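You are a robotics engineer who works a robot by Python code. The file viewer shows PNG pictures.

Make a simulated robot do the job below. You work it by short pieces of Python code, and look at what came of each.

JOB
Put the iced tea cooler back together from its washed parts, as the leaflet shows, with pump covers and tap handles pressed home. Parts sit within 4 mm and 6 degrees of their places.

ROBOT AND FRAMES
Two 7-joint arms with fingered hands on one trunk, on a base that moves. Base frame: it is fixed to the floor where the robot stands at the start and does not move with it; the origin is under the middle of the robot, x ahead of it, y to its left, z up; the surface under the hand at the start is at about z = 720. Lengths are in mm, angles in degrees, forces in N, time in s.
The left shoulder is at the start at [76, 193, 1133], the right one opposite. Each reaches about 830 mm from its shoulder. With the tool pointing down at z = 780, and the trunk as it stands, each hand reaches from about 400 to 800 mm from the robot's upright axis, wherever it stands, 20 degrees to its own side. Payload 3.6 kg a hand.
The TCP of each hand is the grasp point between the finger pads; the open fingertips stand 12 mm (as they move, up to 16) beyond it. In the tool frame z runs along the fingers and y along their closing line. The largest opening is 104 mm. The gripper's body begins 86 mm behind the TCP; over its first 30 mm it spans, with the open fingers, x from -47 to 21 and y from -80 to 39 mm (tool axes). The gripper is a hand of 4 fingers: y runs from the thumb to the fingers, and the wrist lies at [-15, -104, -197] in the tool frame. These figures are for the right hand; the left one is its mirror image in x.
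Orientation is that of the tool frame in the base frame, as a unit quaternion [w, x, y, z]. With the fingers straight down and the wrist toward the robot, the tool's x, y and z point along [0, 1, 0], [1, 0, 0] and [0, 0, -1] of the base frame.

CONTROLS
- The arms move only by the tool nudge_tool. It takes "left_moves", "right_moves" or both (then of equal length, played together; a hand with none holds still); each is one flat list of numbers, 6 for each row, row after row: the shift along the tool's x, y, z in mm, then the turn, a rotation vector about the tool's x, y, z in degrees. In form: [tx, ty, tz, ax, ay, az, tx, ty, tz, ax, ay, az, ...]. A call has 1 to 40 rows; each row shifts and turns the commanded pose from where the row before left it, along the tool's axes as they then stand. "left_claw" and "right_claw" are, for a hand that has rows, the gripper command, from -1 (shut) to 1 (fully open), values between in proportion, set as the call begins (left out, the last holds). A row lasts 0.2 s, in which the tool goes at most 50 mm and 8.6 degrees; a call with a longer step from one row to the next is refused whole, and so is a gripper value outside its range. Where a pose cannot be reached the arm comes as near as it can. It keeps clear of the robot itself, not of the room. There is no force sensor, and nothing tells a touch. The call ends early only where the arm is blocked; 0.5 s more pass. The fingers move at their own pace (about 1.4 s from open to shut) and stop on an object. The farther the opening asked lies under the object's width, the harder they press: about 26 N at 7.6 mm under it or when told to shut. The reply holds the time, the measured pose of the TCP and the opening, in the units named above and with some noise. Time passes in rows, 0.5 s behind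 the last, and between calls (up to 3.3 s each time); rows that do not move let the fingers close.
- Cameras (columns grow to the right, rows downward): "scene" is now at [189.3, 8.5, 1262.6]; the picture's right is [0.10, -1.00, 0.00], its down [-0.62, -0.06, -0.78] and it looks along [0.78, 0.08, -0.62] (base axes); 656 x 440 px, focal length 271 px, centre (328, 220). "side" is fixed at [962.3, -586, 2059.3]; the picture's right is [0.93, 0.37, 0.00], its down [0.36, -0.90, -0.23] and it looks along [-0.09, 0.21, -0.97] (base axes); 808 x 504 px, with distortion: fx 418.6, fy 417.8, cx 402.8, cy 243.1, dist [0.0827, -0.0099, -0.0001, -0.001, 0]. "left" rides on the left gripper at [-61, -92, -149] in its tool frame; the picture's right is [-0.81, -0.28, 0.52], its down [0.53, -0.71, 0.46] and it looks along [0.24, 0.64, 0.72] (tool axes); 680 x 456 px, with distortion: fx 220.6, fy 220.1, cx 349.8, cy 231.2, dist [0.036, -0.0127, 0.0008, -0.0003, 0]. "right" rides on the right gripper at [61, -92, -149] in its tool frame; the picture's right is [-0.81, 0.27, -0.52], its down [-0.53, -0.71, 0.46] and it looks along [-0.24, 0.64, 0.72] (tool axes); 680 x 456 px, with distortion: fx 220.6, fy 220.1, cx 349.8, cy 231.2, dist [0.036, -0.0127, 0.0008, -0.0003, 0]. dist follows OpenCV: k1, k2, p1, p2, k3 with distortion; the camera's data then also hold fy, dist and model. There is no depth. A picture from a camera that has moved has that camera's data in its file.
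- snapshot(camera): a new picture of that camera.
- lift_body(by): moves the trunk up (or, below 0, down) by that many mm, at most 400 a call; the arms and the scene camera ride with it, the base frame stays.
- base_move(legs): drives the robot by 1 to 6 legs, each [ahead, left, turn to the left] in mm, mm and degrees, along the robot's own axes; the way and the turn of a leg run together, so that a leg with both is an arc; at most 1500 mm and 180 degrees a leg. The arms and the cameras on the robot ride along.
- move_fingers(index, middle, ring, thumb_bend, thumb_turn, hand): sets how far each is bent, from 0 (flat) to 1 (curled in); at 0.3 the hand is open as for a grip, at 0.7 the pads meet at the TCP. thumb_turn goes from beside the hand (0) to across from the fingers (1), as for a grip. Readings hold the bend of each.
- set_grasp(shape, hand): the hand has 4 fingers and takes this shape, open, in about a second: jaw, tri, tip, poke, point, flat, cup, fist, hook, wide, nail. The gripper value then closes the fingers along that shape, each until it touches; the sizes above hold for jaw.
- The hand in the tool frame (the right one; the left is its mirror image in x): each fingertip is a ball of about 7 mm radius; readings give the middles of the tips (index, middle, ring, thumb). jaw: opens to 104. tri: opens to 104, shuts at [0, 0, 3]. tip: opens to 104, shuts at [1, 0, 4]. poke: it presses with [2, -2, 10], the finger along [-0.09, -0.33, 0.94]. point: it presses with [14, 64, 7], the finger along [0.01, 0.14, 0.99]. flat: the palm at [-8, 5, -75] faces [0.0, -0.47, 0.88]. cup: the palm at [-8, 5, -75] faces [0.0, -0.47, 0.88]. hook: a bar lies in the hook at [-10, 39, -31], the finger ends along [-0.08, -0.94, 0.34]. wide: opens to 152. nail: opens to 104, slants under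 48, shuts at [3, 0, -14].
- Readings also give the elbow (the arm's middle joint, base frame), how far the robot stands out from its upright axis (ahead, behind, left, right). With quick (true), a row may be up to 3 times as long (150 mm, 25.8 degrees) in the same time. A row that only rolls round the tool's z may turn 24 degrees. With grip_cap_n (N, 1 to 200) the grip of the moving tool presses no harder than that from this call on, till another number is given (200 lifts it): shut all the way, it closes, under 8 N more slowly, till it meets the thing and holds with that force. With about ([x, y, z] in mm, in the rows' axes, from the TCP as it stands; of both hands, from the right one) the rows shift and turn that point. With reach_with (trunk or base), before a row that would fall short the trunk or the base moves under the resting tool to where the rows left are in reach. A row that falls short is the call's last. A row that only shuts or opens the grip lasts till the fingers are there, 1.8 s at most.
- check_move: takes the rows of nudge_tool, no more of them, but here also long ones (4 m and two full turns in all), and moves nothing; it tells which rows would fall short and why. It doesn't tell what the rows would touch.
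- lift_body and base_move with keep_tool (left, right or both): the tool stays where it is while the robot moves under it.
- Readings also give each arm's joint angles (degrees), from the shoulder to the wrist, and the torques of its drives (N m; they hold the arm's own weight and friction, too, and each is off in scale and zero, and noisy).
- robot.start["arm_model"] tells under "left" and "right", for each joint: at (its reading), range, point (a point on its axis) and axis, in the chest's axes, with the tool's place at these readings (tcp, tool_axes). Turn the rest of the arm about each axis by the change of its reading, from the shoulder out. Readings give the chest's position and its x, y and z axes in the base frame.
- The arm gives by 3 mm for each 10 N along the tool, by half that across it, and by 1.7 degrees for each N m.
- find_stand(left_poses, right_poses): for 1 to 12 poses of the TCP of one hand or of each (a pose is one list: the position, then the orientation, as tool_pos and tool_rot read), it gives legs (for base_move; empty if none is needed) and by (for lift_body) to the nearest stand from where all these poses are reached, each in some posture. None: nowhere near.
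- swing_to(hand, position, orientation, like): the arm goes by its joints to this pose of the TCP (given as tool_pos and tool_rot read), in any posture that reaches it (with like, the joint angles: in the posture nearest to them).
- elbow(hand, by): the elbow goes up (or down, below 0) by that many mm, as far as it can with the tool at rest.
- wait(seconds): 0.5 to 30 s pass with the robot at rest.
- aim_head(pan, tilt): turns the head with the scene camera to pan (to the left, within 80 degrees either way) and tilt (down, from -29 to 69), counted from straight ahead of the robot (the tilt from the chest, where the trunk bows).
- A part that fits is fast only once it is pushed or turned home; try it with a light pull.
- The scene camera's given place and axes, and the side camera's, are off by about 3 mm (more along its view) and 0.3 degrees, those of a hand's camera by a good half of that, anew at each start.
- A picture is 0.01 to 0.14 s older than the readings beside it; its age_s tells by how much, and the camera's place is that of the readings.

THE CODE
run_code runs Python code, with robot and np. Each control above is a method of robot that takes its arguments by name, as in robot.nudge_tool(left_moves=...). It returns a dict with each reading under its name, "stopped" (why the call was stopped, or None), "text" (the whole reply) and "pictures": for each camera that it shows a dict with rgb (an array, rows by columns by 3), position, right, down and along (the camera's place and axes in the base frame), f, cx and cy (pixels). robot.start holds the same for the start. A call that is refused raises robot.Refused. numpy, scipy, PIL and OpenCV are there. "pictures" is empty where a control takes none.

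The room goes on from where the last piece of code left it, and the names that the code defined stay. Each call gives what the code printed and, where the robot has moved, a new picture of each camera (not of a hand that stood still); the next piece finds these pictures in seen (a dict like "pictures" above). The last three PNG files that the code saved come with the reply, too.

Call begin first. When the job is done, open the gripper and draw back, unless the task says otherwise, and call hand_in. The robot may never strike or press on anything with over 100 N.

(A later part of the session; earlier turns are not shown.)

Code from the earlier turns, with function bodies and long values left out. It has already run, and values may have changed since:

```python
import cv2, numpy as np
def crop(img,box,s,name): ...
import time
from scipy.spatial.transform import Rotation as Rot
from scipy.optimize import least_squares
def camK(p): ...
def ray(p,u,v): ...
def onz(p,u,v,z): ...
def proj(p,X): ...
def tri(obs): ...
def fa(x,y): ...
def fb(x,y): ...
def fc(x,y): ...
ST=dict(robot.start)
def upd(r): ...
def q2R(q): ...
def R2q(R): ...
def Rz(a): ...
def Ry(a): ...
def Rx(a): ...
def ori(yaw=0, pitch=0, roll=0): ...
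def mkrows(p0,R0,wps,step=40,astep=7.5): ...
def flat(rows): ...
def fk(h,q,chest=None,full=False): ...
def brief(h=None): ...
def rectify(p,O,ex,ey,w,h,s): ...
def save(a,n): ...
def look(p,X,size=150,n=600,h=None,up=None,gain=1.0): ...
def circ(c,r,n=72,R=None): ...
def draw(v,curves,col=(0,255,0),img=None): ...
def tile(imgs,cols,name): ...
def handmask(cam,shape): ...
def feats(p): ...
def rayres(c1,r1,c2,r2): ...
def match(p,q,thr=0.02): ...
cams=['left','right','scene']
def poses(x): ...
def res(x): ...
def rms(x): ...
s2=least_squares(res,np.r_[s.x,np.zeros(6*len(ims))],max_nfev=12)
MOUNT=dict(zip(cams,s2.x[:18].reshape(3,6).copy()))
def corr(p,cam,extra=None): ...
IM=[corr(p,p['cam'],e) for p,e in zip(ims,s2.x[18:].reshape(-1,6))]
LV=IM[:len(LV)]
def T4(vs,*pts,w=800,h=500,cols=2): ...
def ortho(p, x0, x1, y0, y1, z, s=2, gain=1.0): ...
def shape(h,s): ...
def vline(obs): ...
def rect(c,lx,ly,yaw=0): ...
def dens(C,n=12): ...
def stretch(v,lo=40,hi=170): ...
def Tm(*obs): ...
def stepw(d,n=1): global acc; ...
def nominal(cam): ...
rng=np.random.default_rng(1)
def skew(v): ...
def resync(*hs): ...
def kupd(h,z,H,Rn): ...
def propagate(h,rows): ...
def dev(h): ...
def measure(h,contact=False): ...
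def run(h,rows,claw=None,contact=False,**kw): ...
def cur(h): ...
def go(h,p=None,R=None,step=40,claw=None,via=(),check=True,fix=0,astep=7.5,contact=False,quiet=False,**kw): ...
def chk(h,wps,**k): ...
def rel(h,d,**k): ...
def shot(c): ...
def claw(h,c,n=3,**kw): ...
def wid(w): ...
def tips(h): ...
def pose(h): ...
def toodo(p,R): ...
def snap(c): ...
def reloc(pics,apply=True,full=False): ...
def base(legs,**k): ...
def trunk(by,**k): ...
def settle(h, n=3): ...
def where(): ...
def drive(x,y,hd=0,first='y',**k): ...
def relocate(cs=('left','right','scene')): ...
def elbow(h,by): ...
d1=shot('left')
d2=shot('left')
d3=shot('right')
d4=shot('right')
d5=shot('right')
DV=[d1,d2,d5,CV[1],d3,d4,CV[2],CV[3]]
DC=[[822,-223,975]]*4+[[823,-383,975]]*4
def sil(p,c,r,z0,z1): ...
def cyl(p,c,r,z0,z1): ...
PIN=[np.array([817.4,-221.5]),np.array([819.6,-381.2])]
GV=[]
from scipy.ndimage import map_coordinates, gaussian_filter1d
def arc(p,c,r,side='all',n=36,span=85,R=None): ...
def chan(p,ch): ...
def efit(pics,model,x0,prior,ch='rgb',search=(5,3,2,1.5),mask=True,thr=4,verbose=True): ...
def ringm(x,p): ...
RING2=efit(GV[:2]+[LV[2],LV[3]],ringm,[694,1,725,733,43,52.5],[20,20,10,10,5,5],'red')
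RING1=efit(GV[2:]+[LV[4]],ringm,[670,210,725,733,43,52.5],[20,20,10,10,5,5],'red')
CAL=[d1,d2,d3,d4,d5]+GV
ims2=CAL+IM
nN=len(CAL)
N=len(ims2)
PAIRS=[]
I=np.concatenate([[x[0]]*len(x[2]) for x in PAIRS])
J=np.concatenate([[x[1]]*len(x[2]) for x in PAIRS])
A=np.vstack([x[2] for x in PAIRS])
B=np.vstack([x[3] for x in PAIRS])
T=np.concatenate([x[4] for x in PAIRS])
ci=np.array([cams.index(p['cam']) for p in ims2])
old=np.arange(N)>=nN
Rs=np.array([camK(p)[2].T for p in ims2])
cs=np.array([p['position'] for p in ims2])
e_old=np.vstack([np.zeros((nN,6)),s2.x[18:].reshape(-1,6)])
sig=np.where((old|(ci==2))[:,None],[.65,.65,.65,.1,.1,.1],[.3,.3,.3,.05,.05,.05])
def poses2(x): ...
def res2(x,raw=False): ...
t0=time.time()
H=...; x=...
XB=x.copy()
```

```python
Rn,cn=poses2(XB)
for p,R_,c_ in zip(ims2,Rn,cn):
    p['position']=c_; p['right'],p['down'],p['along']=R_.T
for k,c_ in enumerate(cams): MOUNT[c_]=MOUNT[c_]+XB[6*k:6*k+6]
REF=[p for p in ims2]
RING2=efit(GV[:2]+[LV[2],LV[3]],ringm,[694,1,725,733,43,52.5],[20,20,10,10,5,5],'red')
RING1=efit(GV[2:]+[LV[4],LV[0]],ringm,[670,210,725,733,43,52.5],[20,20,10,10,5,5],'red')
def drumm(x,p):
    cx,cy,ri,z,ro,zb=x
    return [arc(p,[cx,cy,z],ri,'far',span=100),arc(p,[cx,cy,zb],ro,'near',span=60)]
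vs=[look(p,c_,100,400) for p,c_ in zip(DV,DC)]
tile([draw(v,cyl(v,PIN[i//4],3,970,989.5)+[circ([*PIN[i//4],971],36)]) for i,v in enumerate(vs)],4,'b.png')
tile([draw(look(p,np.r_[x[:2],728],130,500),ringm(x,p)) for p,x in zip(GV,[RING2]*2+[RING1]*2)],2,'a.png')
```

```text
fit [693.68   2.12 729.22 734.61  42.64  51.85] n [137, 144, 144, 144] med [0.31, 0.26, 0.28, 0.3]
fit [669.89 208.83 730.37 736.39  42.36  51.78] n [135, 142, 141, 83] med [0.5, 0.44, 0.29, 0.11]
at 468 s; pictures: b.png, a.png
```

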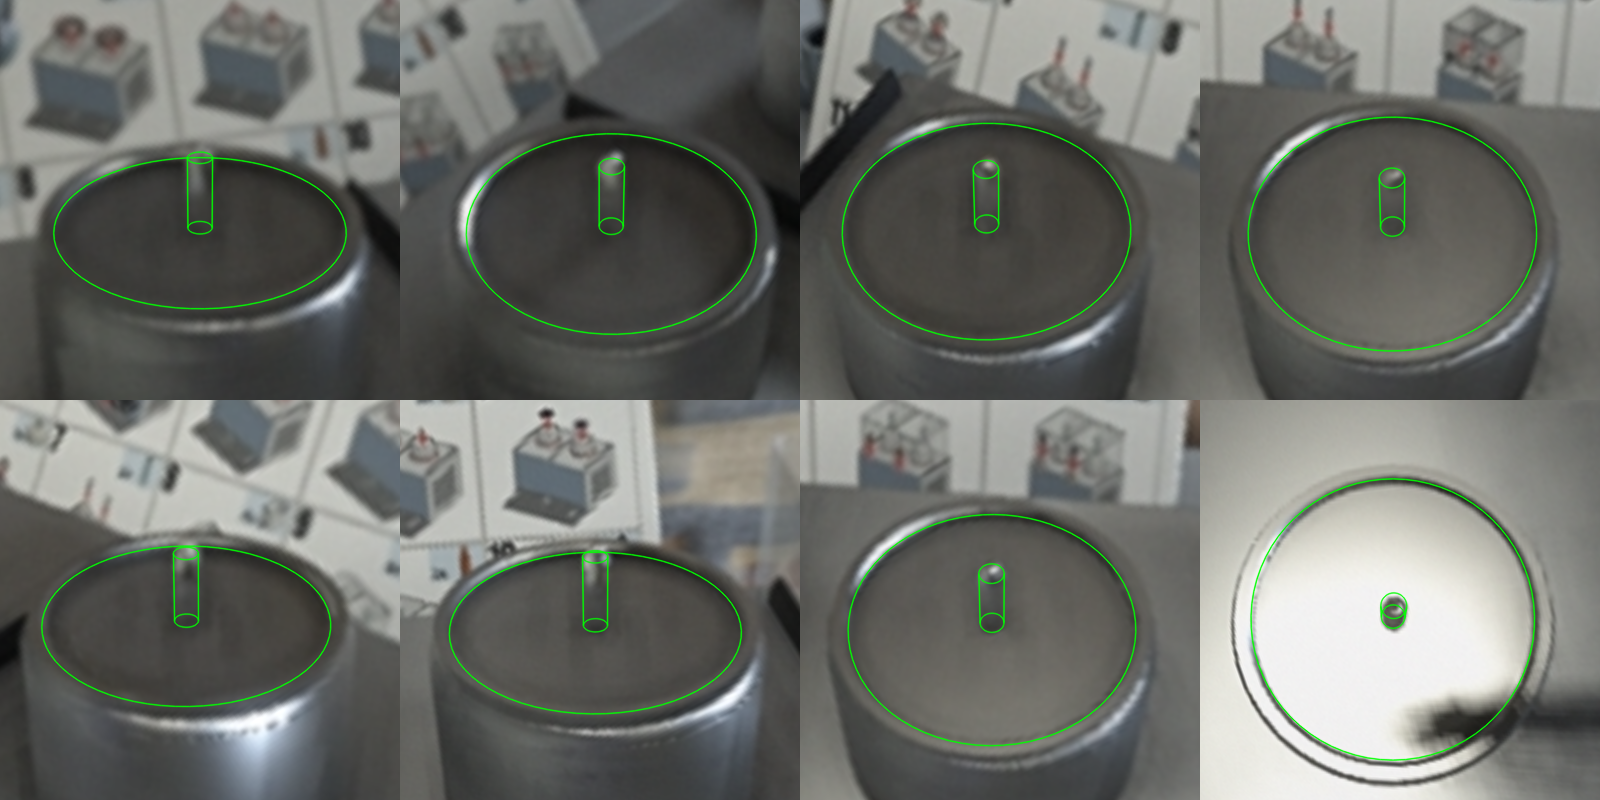

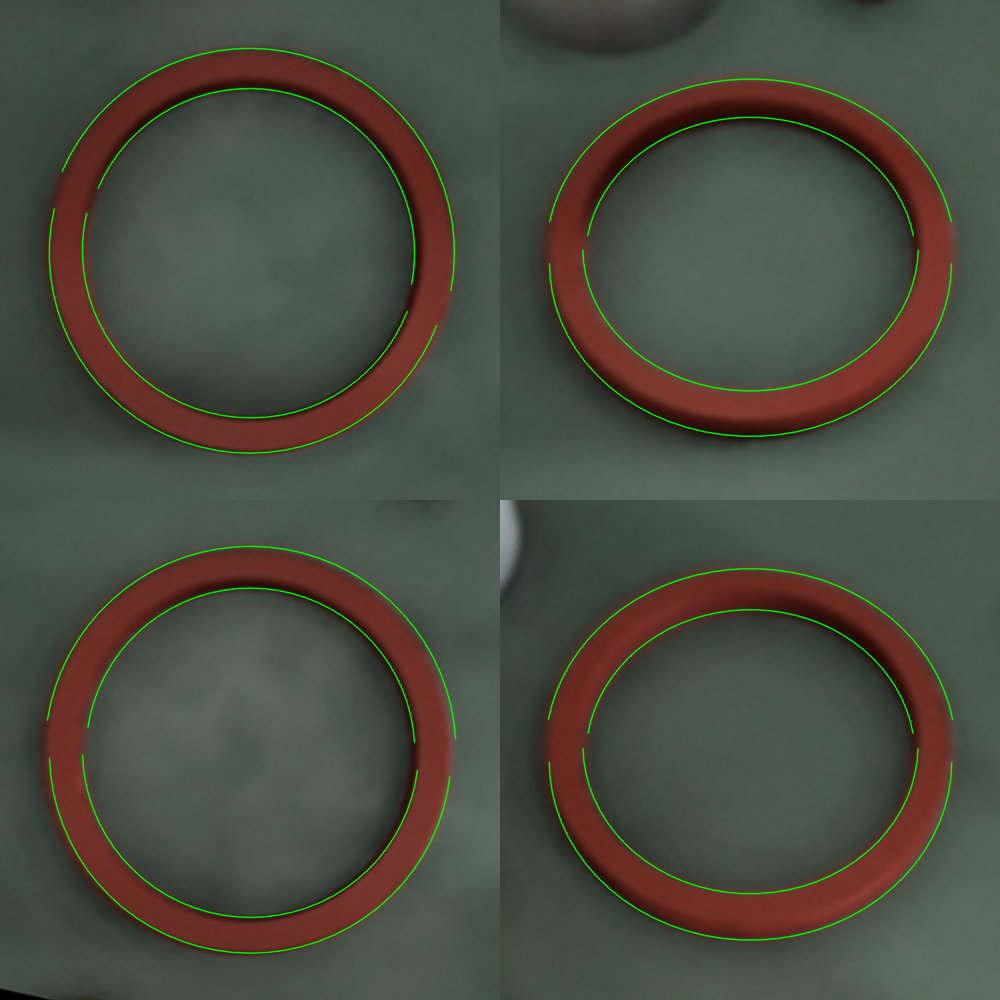

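```python
RR=ori(-35,0)
def at(c,R,off): return np.array(c,float)-R@np.array(off,float)
g=at([693.7,2.1,0],RR,[3,0,0])
go('left',[g[0],g[1],830],RR,claw=0.6,via=[([740,40,900],RR)])
go('left',[g[0],g[1],760],RR,fix=1,step=20)
print(tips('left'),ST['left_fingertips'])
a=shot('left'); b=shot('scene')
for z in (740,736,734,732,730):
    go('left',[g[0],g[1],z],RR,step=4,contact=z<738,check=False); print(ST['left_fingertips'])
a2=shot('left'); b2=shot('scene')
tile([look(p,[694,2,740],220,800,500,gain=1.3) for p in (a,b,a2,b2)],2,'a.png')
```

```text
go left est [690.95  -0.96 830.49] meas-est [-0.59 -0.33  0.3 ] [-0.13  0.09 -0.09] w 123.2
go left est [691.98  -0.36 760.  ] meas-est [ 1.08 -0.25  0.29] [-0.21  0.15 -0.14] w 123.2
[[743.38 -43.06 763.2 ]
 [753.71 -30.4  761.7 ]
 [763.41 -16.56 765.  ]
 [636.38  38.45 762.2 ]] [[-5.5, 66.6, -3.2], [10.8, 67.8, -1.7], [27.7, 67.8, -5.0], [-0.1, -67.8, -2.2]]
go left est [692.32  -1.02 739.9 ] meas-est [ 0.83 -1.28 -0.21] [-0.15  0.13 -0.11] w 123.2
[[-5.5, 66.6, -3.2], [10.8, 67.8, -1.7], [27.7, 67.8, -5.0], [-0.1, -67.8, -2.2]]
go left est [691.98  -0.36 736.  ] meas-est [-0.22  0.26 -0.41] [ 0.16 -0.3  -0.24] w 123.2
[[-5.5, 66.6, -3.2], [10.8, 67.8, -1.7], [27.7, 67.8, -5.0], [-0.1, -67.8, -2.2]]
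go left est [691.98  -0.36 734.  ] meas-est [ 1.28  0.45 -0.11] [ 0.11 -0.2  -0.24] w 123.2
[[-5.5, 66.6, -3.2], [10.8, 67.8, -1.7], [27.7, 67.8, -5.0], [-0.1, -67.8, -2.2]]
go left est [691.98  -0.36 732.  ] meas-est [1.18 0.05 0.29] [ 0.11 -0.2  -0.24] w 123.2
[[-5.5, 66.6, -3.2], [10.8, 67.8, -1.7], [27.7, 67.8, -5.0], [-0.1, -67.8, -2.2]]
go left est [691.98  -0.36 730.  ] meas-est [-0.72  0.76  0.49] [-0.05 -0.41 -0.14] w 123.3
[[-5.5, 66.6, -3.2], [11.2, 69.8, -2.1], [27.7, 67.8, -5.0], [-0.1, -67.8, -2.2]]
at 478 s; pictures: scene, left, side, a.png
```

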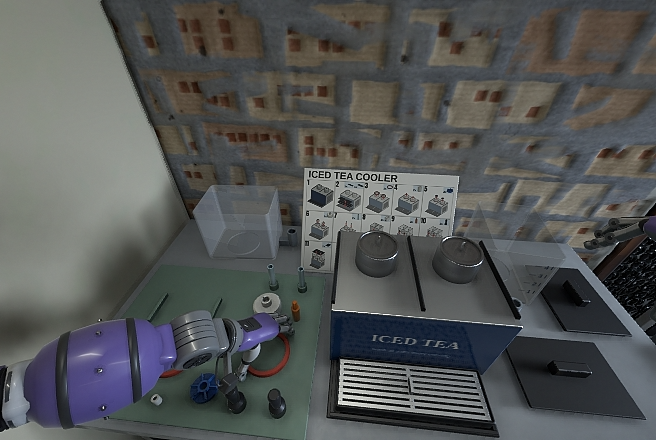

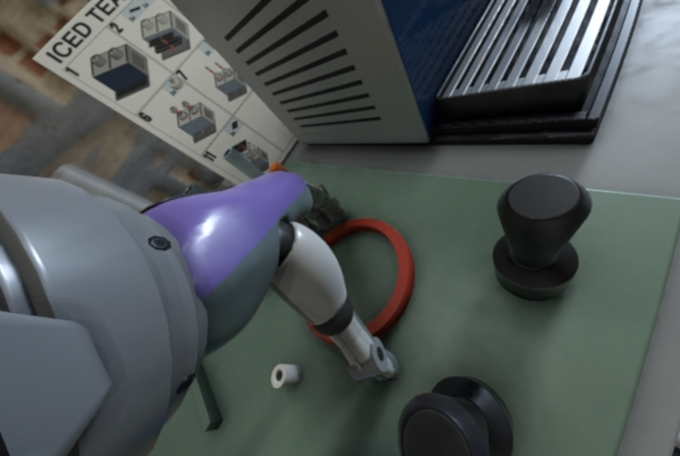

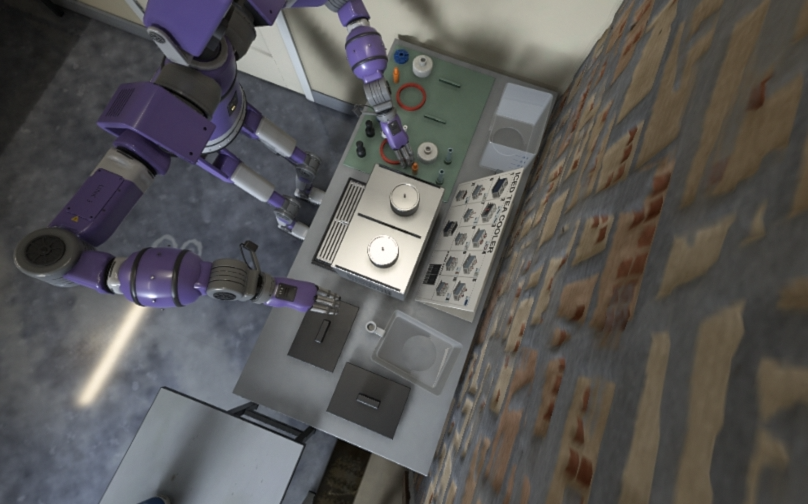

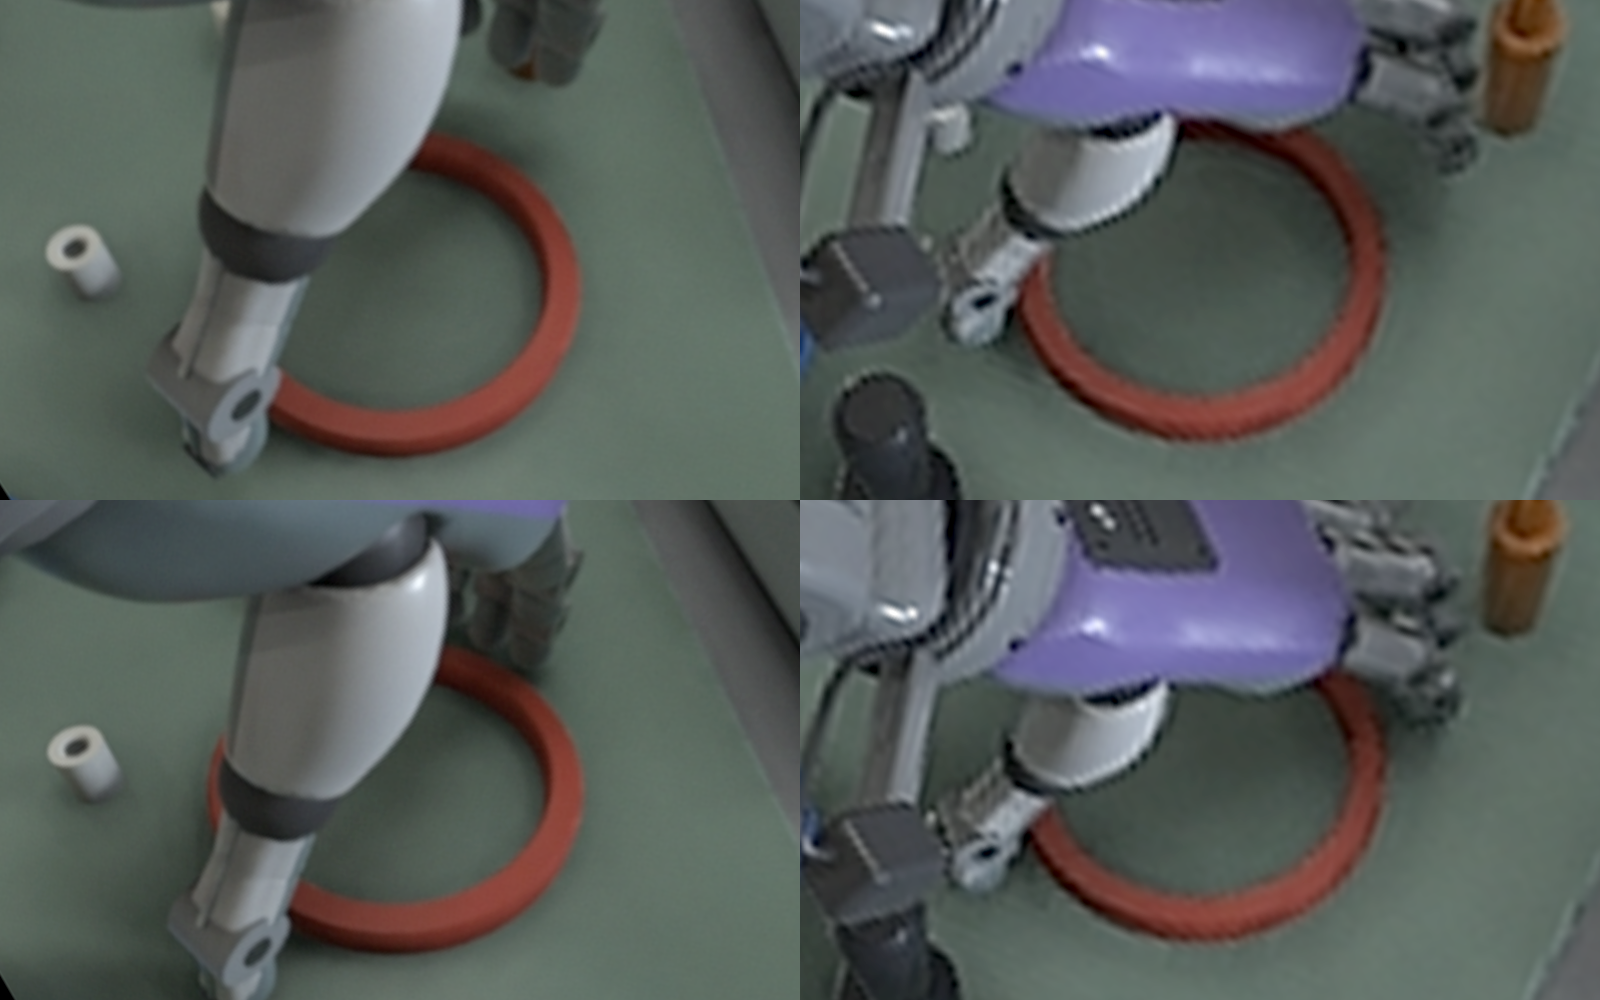

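```python
MAT=725.5
go('left',[g[0],g[1],734.5],RR,step=4,check=False,contact=True)
claw('left',-1,6,grip_cap_n=12,contact=True); print(ST['left_gripper_width'],ST['left_fingertips'],dev('left'))
rel('left',[0,0,25],step=4)
print(ST['left_gripper_width'],ST['left_fingertips'])
a=shot('left'); b=shot('scene')
x=efit([a,b],ringm,[693.7,2.1,754.5,760,42.5,51.8,0,0],[5,5,5,5,.1,.1,5,5],'red',mask=False,thr=6)
tile([draw(look(p,[694,2,760],220,800,500,gain=1.3),ringm(x,p)) for p in (a,b)],2,'a.png')
```

```text
go left est [691.98  -0.36 734.5 ] meas-est [ 0.89  1.55 -0.81] [ 0.16 -0.3  -0.14] w 122.3
93.0 [[-6.5, 55.8, 3.1], [10.7, 54.7, 2.9], [28.2, 52.4, 0.2], [-1.0, -57.6, 1.9]] (array([1.28, 0.35, 1.49]), array([-0.09, -0.56, -0.24]))
go left est [691.87  -0.11 758.98] meas-est [-0.21  0.4  -0.89] [ 0.17 -0.12 -0.12] w 98.4
98.4 [[-5.7, 53.2, 4.2], [10.2, 53.1, 3.8], [28.3, 48.5, 1.9], [-0.4, -59.0, 1.9]]
fit [690.92   4.08 749.25 756.61  42.5   51.84   4.23  -1.3 ] n [86, 79] med [0.2, 0.3]
at 485 s; pictures: scene, left, side, a.png
```

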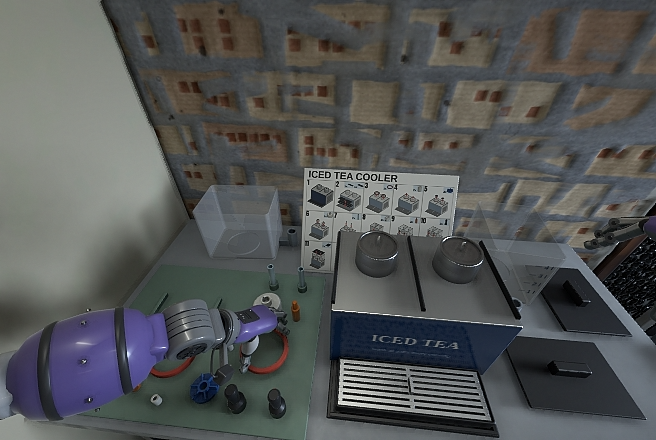

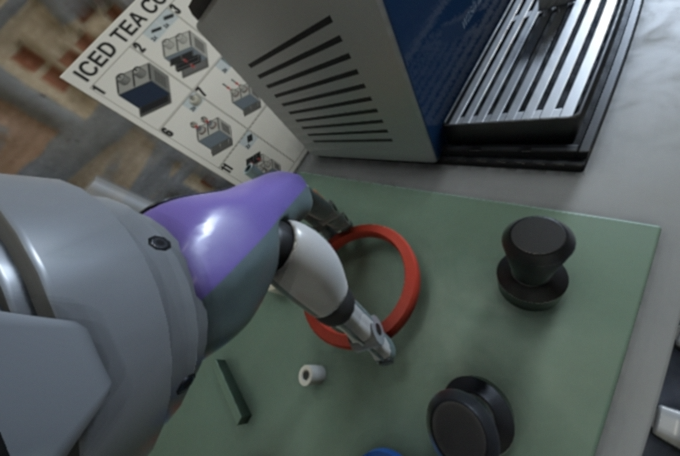

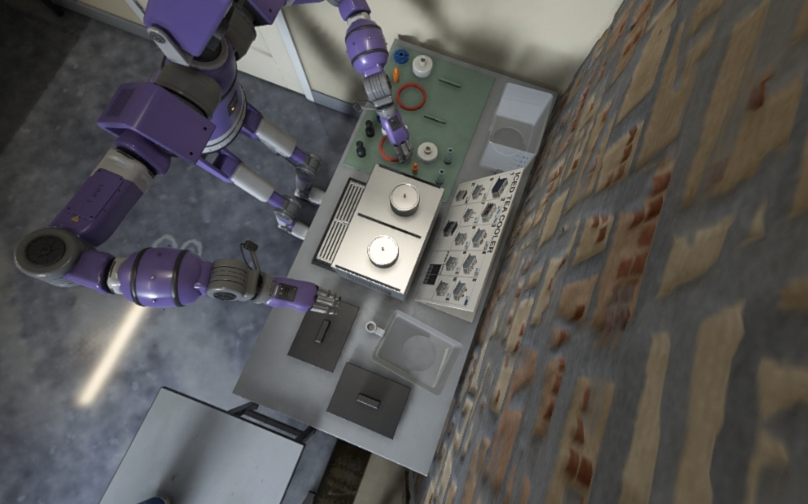

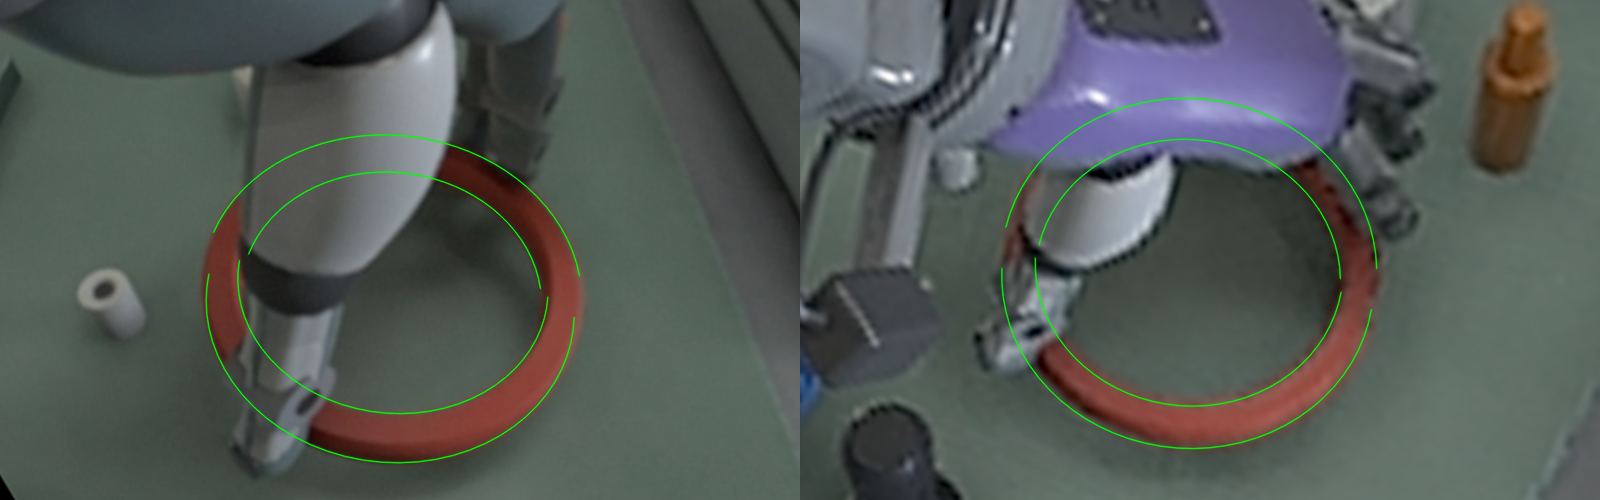

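```python
def intool(h,c,n=None):
    t,R=cur(h); return R.T@(np.array(c)-t), (None if n is None else R.T@np.array(n))
nrm=lambda x:Rot.from_rotvec(np.radians([x[-2],x[-1],0])).as_matrix()[:,2]
def align(R,n_tool):
    # smallest world rotation that makes the tool-frame vector n point up
    n=R@n_tool; ax=np.cross(n,[0,0,1.]); s=np.linalg.norm(ax)
    return R if s<1e-9 else Rot.from_rotvec(ax/s*np.arcsin(s)).as_matrix()@R
oc,on=intool('left',x[:3],nrm(x)); print(oc,on)
go('right',[800,-570,990],ori(45,15))
R1=ori(-45,0)
tgt=at([*PIN[1],1005],R1,oc)
go('left',tgt,R1,via=[([692,0,1040],RR),([tgt[0],tgt[1],1040],R1)],step=25,astep=5)
settle('left',1);settle('right',1)
a=shot('left'); b=shot('scene'); c=shot('right')
t,R=cur('left'); c0=t+R@oc
x=efit([a,c,b],ringm,[*c0,c0[2]+6.5,42.5,51.8,3,-2],[5,5,5,5,.1,.1,5,5],'red',mask=False,thr=6)
tile([draw(look(p,[*PIN[1],995],220,800,500,gain=1.3),ringm(x,p)) for p in (a,b,c)],2,'a.png')
print(ST['left_fingertips'])
```

```text
[ 2.55 -3.07  9.52] [-0.07  0.02 -1.  ]
go right est [ 800.05 -568.98  989.73] meas-est [ 0.04  0.86 -0.24] [ 0.28 -0.05  0.  ] w 98.1
go left est [ 820.42 -385.4  1014.65] meas-est [ 0.11 -0.08  0.04] [ 0.04 -0.1   0.1 ] w 100.0
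fit [ 821.31 -380.79 1002.69 1012.35   42.62   51.7     3.28   -2.34] n [72, 129, 118] med [0.54, 0.32, 0.26]
[[-6.2, 53.3, 4.0], [10.6, 51.9, 3.8], [28.2, 47.9, 1.8], [-0.3, -59.0, 1.4]]
at 499 s; pictures: scene, right, left, side, a.png
```

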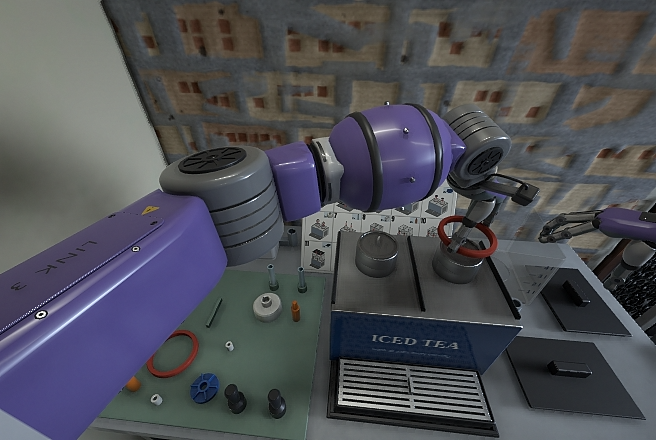

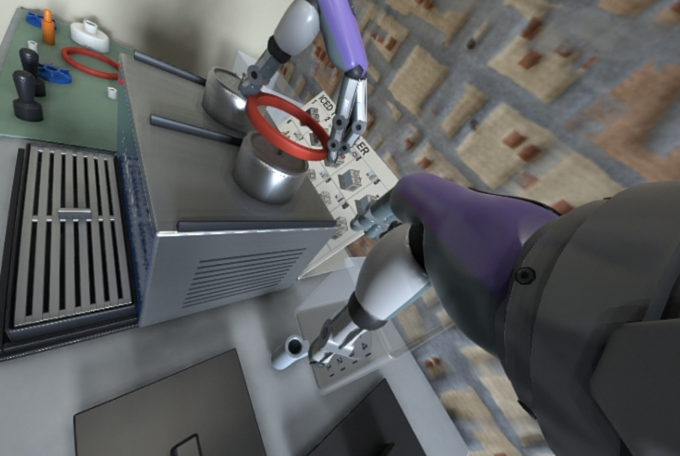

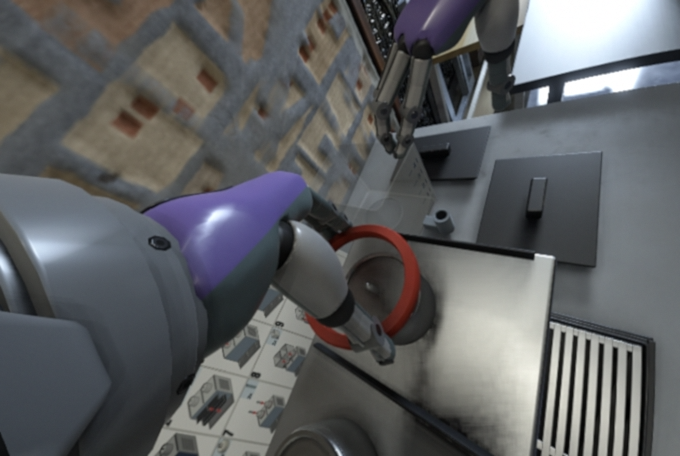

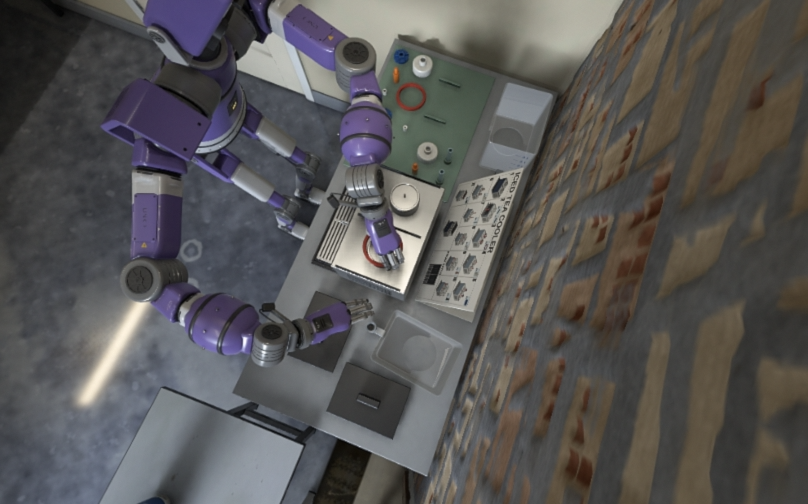

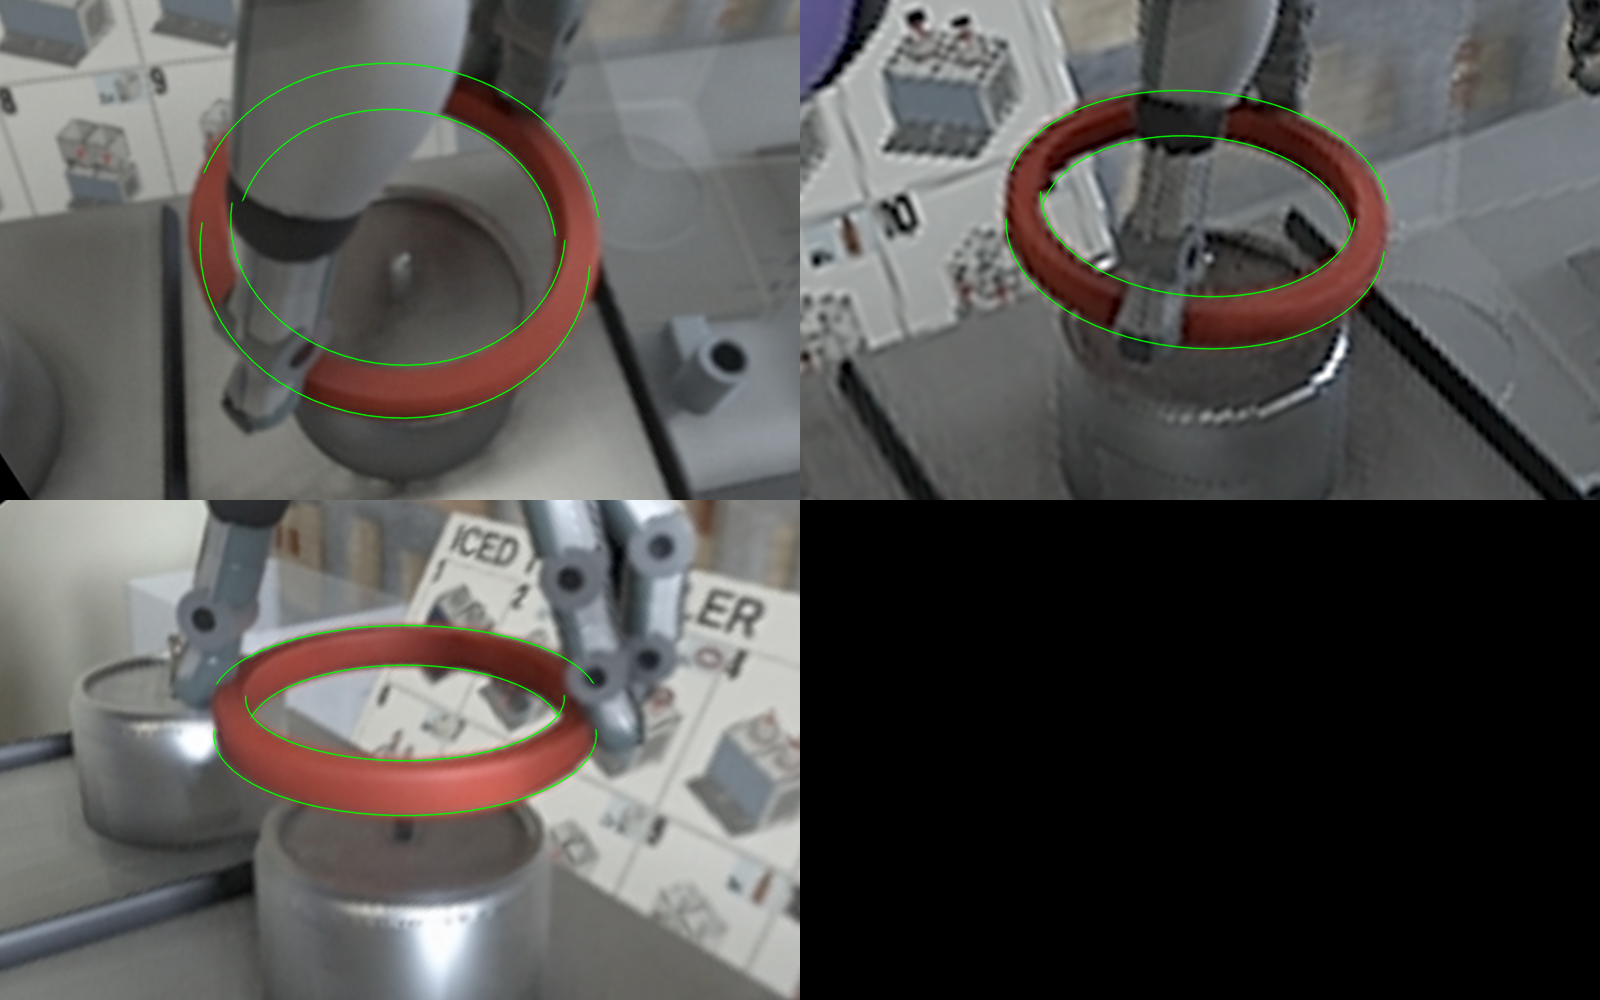

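```python
x=efit([a,c,b],ringm,[819.8,-380,1003,1012.5,42.7,52.5,3,-2],[5,5,5,5,2,2,5,5],'red',mask=False,thr=8,search=(5,4,3,2))
tile([draw(look(p,[*PIN[1],995],180,800,500,gain=1.3),ringm(x,p)) for p in (a,b,c)],2,'a.png')
print(a['tool'][0],cur('left')[0])
```

```text
fit [ 821.65 -380.69 1001.93 1012.87   43.44   50.74    3.38   -2.35] n [71, 132, 120] med [0.56, 0.2, 0.2]
[ 820.79 -384.69 1015.68] [ 820.79 -384.69 1015.68]
at 499 s; pictures: a.png
```

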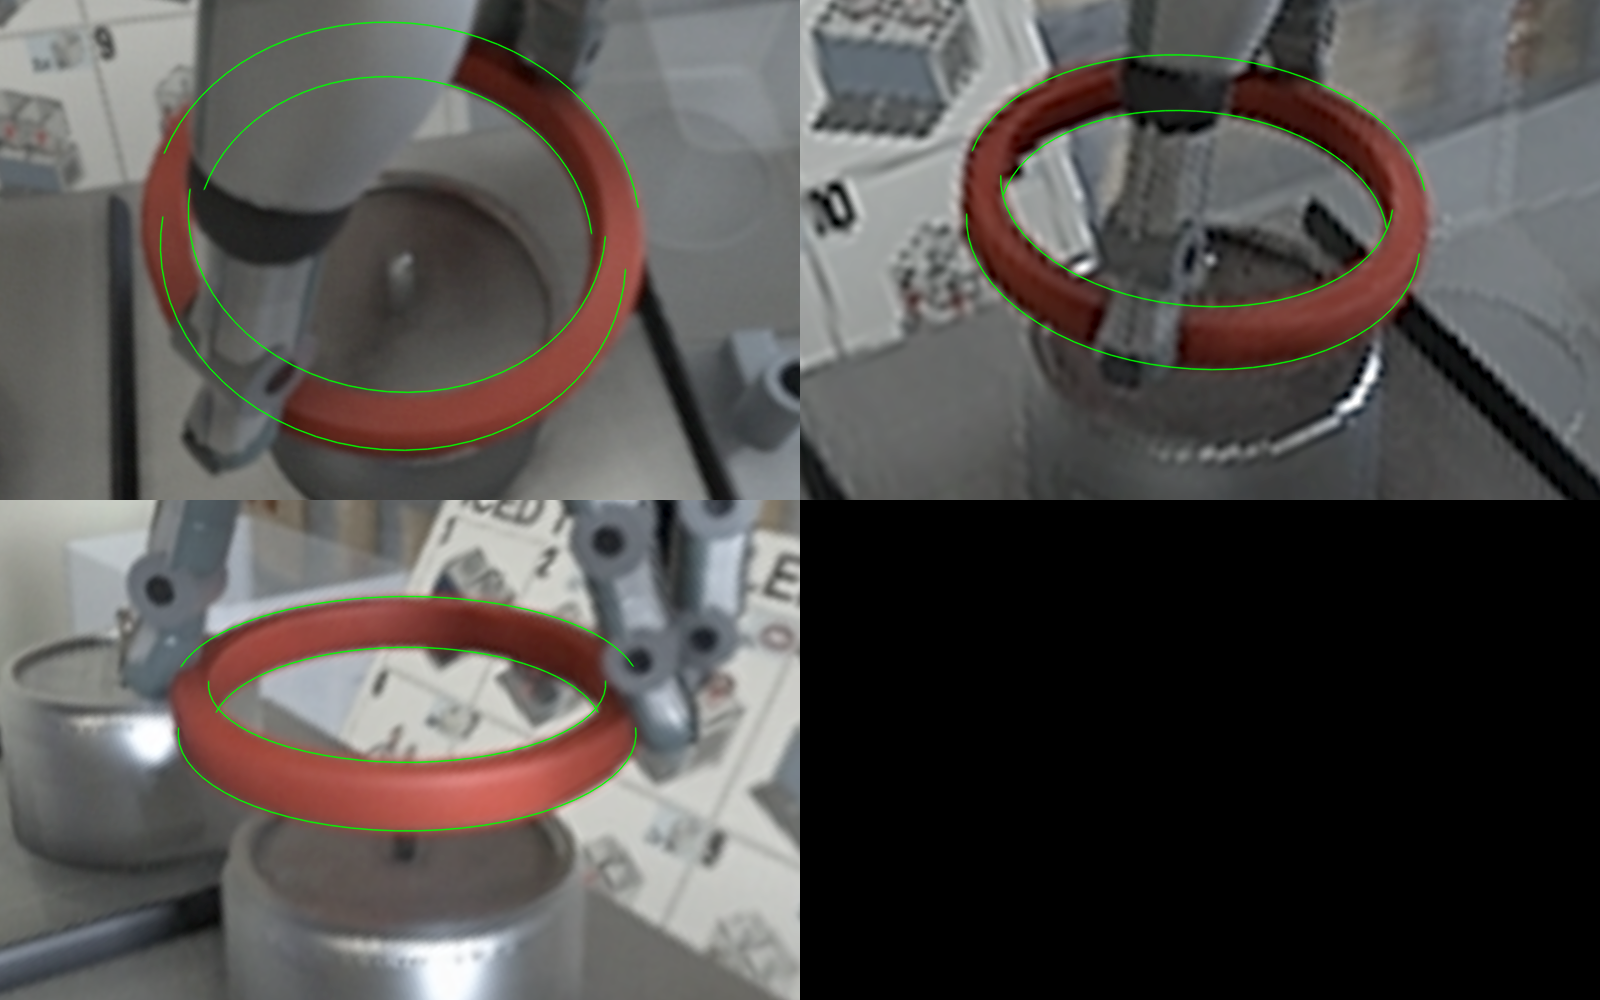

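```python
def torm(x,p,n=72):
    cx,cy,cz,rm,a_,b_,q,ax,ay=x
    R=Rot.from_rotvec(np.radians([ax,ay,0])).as_matrix(); c0=np.array([cx,cy,cz])
    t=np.linspace(0,2*np.pi,n+1); er=np.stack([np.cos(t),np.sin(t),0*t],1)@R.T; ez=R[:,2]
    out=[]
    for sg in(1,-1):
        X=c0+rm*er
        for _ in range(2):
            v=X-p['position']; c_=-(v@ez)*sg; s_=(v*er).sum(1)*sg
            ac,bs=np.abs(a_*c_)+1e-9,np.abs(b_*s_)+1e-9; den=(ac**q+bs**q)**((q-1)/q)
            X=c0+(rm+a_*np.sign(c_)*ac**(q-1)/den)[:,None]*er+(b_*np.sign(s_)*bs**(q-1)/den)[:,None]*ez
        out.append(X)
    return out
x=efit([a,c,b],torm,[820.5,-380,1007.5,47.5,5,6,1.3,3,-2],[5,5,5,1,1,1,.2,5,5],'red',mask=False,thr=8,search=(4,3,2))
tile([draw(look(p,[*PIN[1],995],180,800,500,gain=1.3),torm(x,p)) for p in (a,b,c)],2,'a.png')
TOR=x.copy()
oc,on=intool('left',x[:3],nrm(x)); print(oc,on)
R2=align(cur('left')[1],on)
go('left',at([*PIN[1],986],R2,oc),R2,step=8,fix=1)
a=shot('left'); b=shot('scene'); c=shot('right')
def fitring(pics,c0):
    return efit(pics,torm,[*c0,*TOR[3:7],0,0],[5,5,5,.05,.05,.05,.01,5,5],'red',mask=False,thr=8,search=(4,3,2))
x=fitring([a,b,c],[*PIN[1],986])
tile([draw(look(p,[*PIN[1],975],180,800,500,gain=1.3),torm(x,p)+[circ([*PIN[1],968],41)]) for p in (a,b,c)],2,'b.png')
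```

```text
fit [ 821.23 -380.49 1007.51   47.75    4.66    6.38    1.4     3.46   -1.65] n [86, 127, 123] med [0.23, 0.37, 0.21]
[ 3.27 -2.67  8.17] [-0.06  0.02 -1.  ]
go left est [ 819.34 -385.04  994.57] meas-est [-0.21 -0.54  0.52] [0.1  0.08 0.05] w 97.1
fit [ 820.27 -382.06  987.02   47.74    4.64    6.37    1.4    -1.87    0.94] n [75, 120, 125] med [0.23, 0.39, 0.38]
at 503 s; pictures: scene, left, side, a.png, b.png
```

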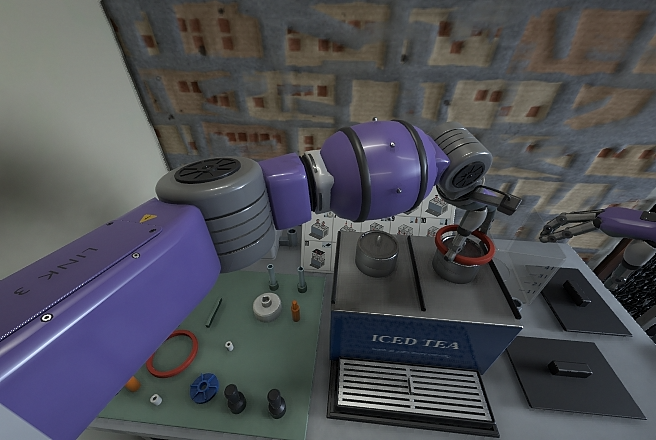

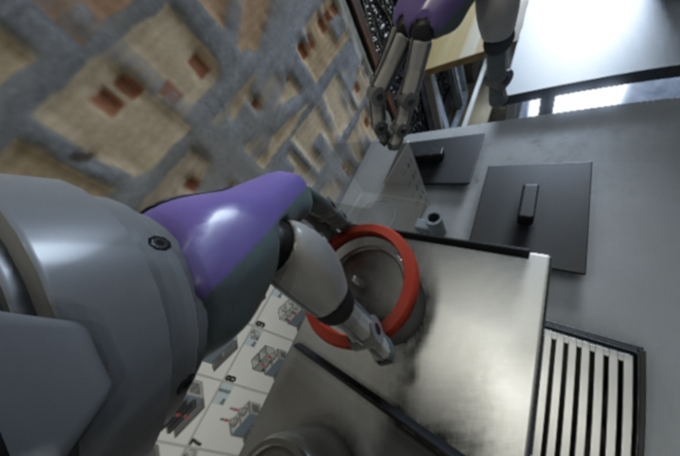

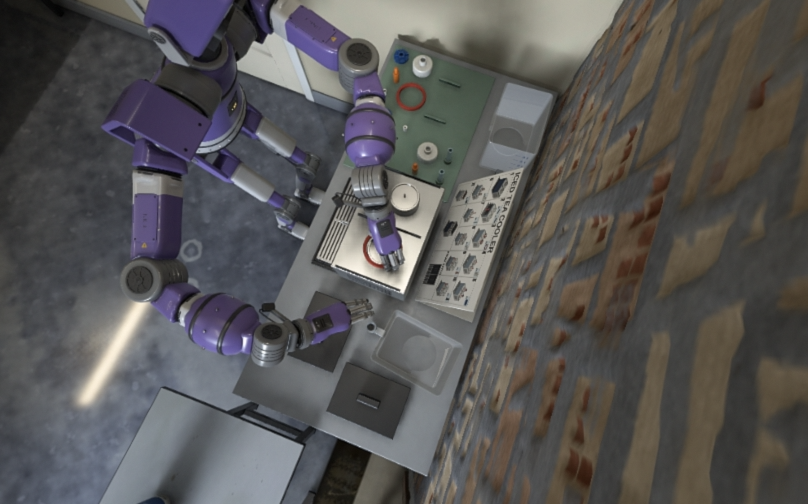

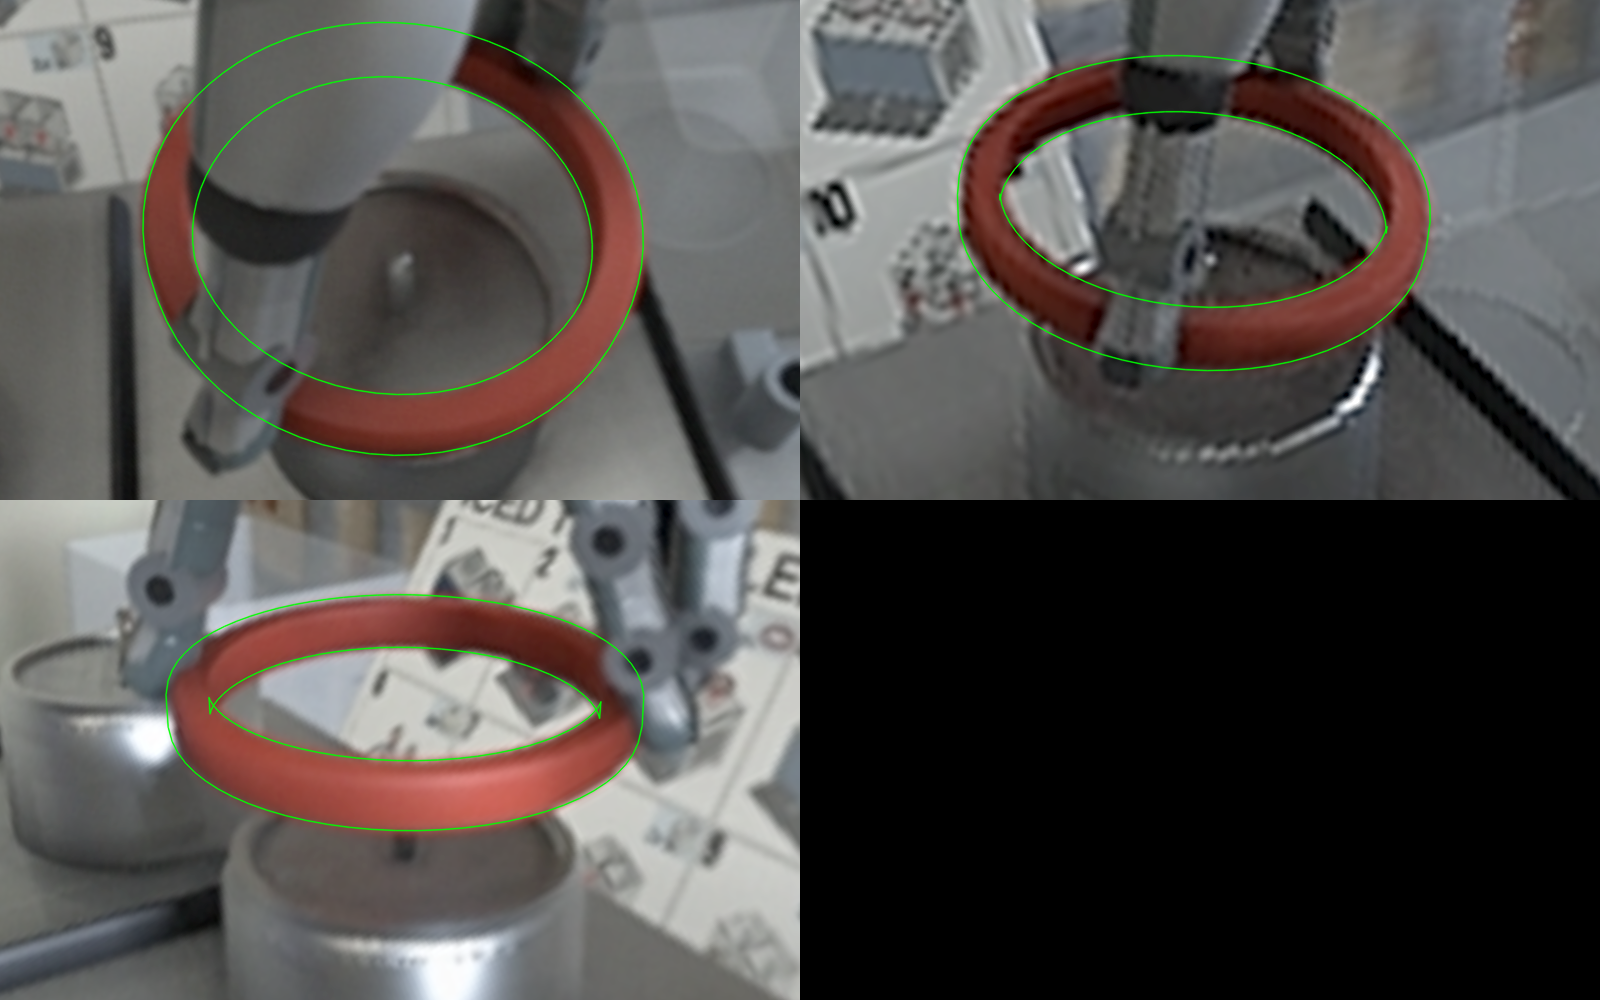

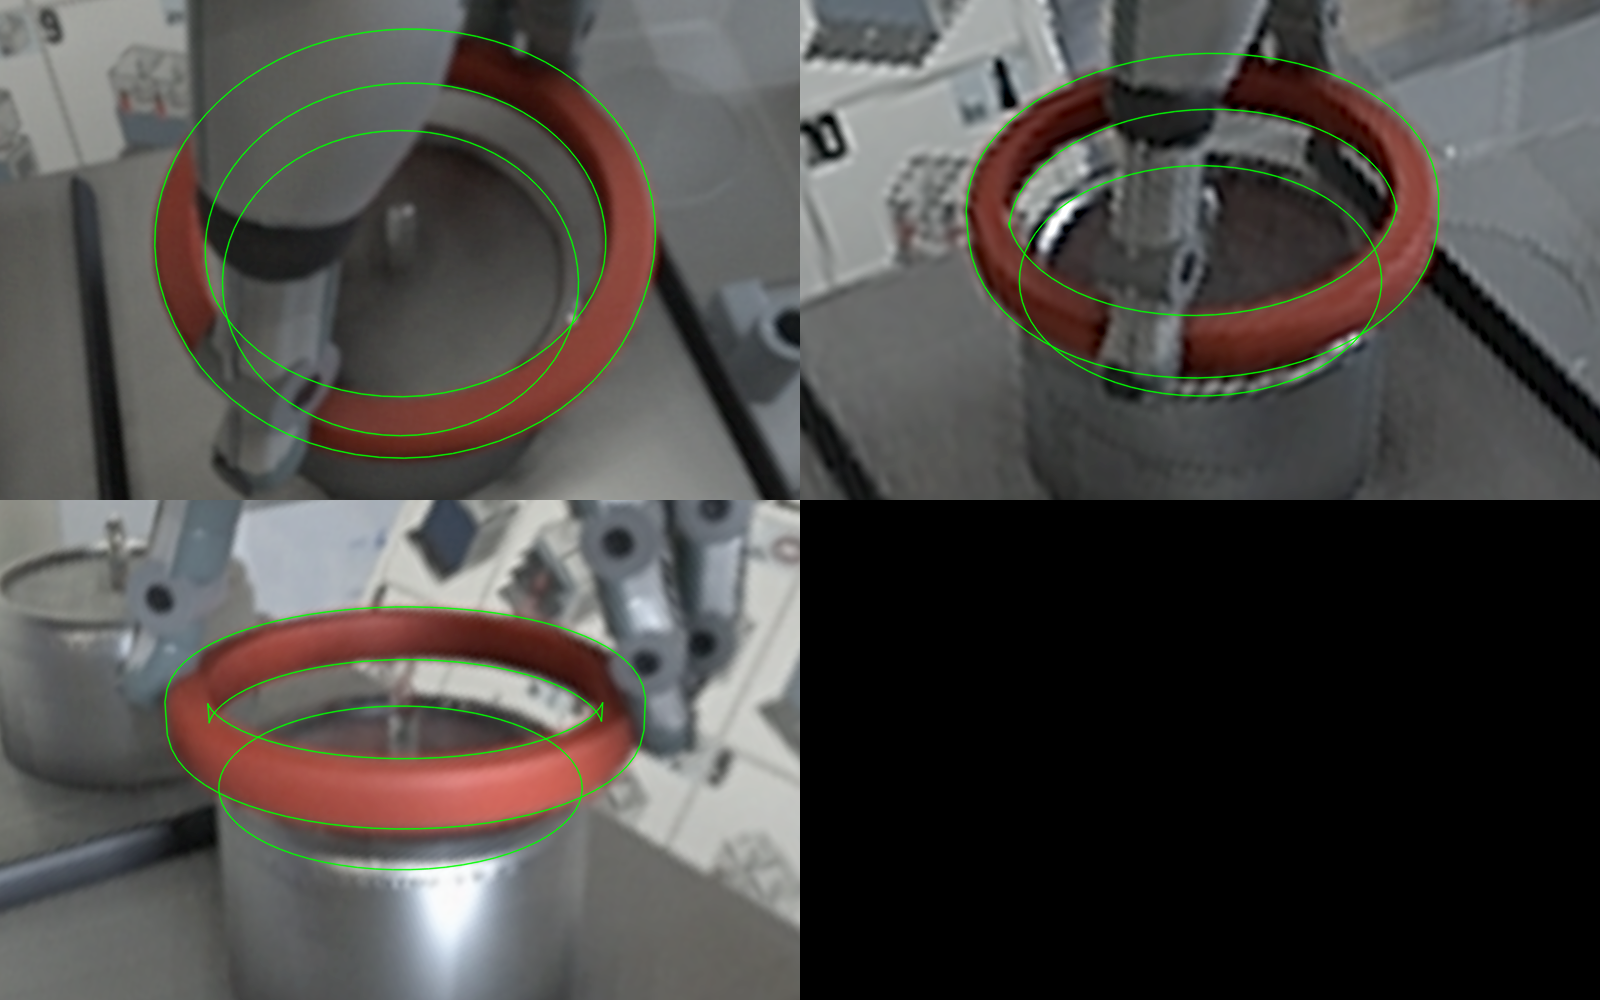

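```python
rel('left',[-0.4,0.7,0],check=False)
out=[]
for dz in (12,10,10,8):
    rel('left',[0,0,-dz],step=3,contact=True,check=False); print(ST['left_fingertips'])
    if abs(dev('left')[0][2])>2.5: break
a=shot('left'); b=shot('scene'); c=shot('right')
t,R=cur('left')
x=fitring([a,b,c],t+R@oc)
tile([draw(look(p,[*PIN[1],965],180,800,500,gain=1.3),torm(x,p)) for p in (a,b,c)],2,'b.png')
```

```text
go left est [ 819.05 -384.41  994.47] meas-est [ 0.58 -0.77 -1.18] [0.12 0.17 0.03] w 97.2
go left est [ 819.05 -384.41  982.47] meas-est [-0.12  0.33  0.22] [0.06 0.02 0.04] w 97.2
[[-6.7, 54.8, 3.9], [10.6, 52.5, 4.7], [28.3, 48.4, 1.3], [-0.9, -57.3, 1.7]]
go left est [ 819.05 -384.41  972.47] meas-est [-0.32 -0.07  0.02] [0.12 0.17 0.03] w 97.2
[[-6.7, 54.8, 3.9], [10.6, 52.5, 4.7], [28.3, 48.4, 1.3], [-0.9, -57.3, 1.7]]
go left est [ 819.05 -384.41  962.47] meas-est [-0.62  0.24 -1.48] [0.12 0.17 0.03] w 93.2
[[-6.7, 54.8, 3.9], [10.6, 52.5, 4.7], [28.3, 48.4, 1.3], [0.4, -57.8, 2.1]]
go left est [ 819.05 -384.41  954.47] meas-est [-0.11  1.33 -1.18] [0.06 0.02 0.04] w 99.1
[[-6.7, 54.8, 3.9], [10.6, 52.5, 4.7], [28.3, 48.4, 1.3], [0.4, -57.8, 2.1]]
fit [ 820.72 -381.12  947.25   47.72    4.69    6.41    1.4    -2.84    1.1 ] n [51, 77, 68] med [0.23, 0.41, 0.21]
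at 510 s; pictures: scene, left, side, b.png
```

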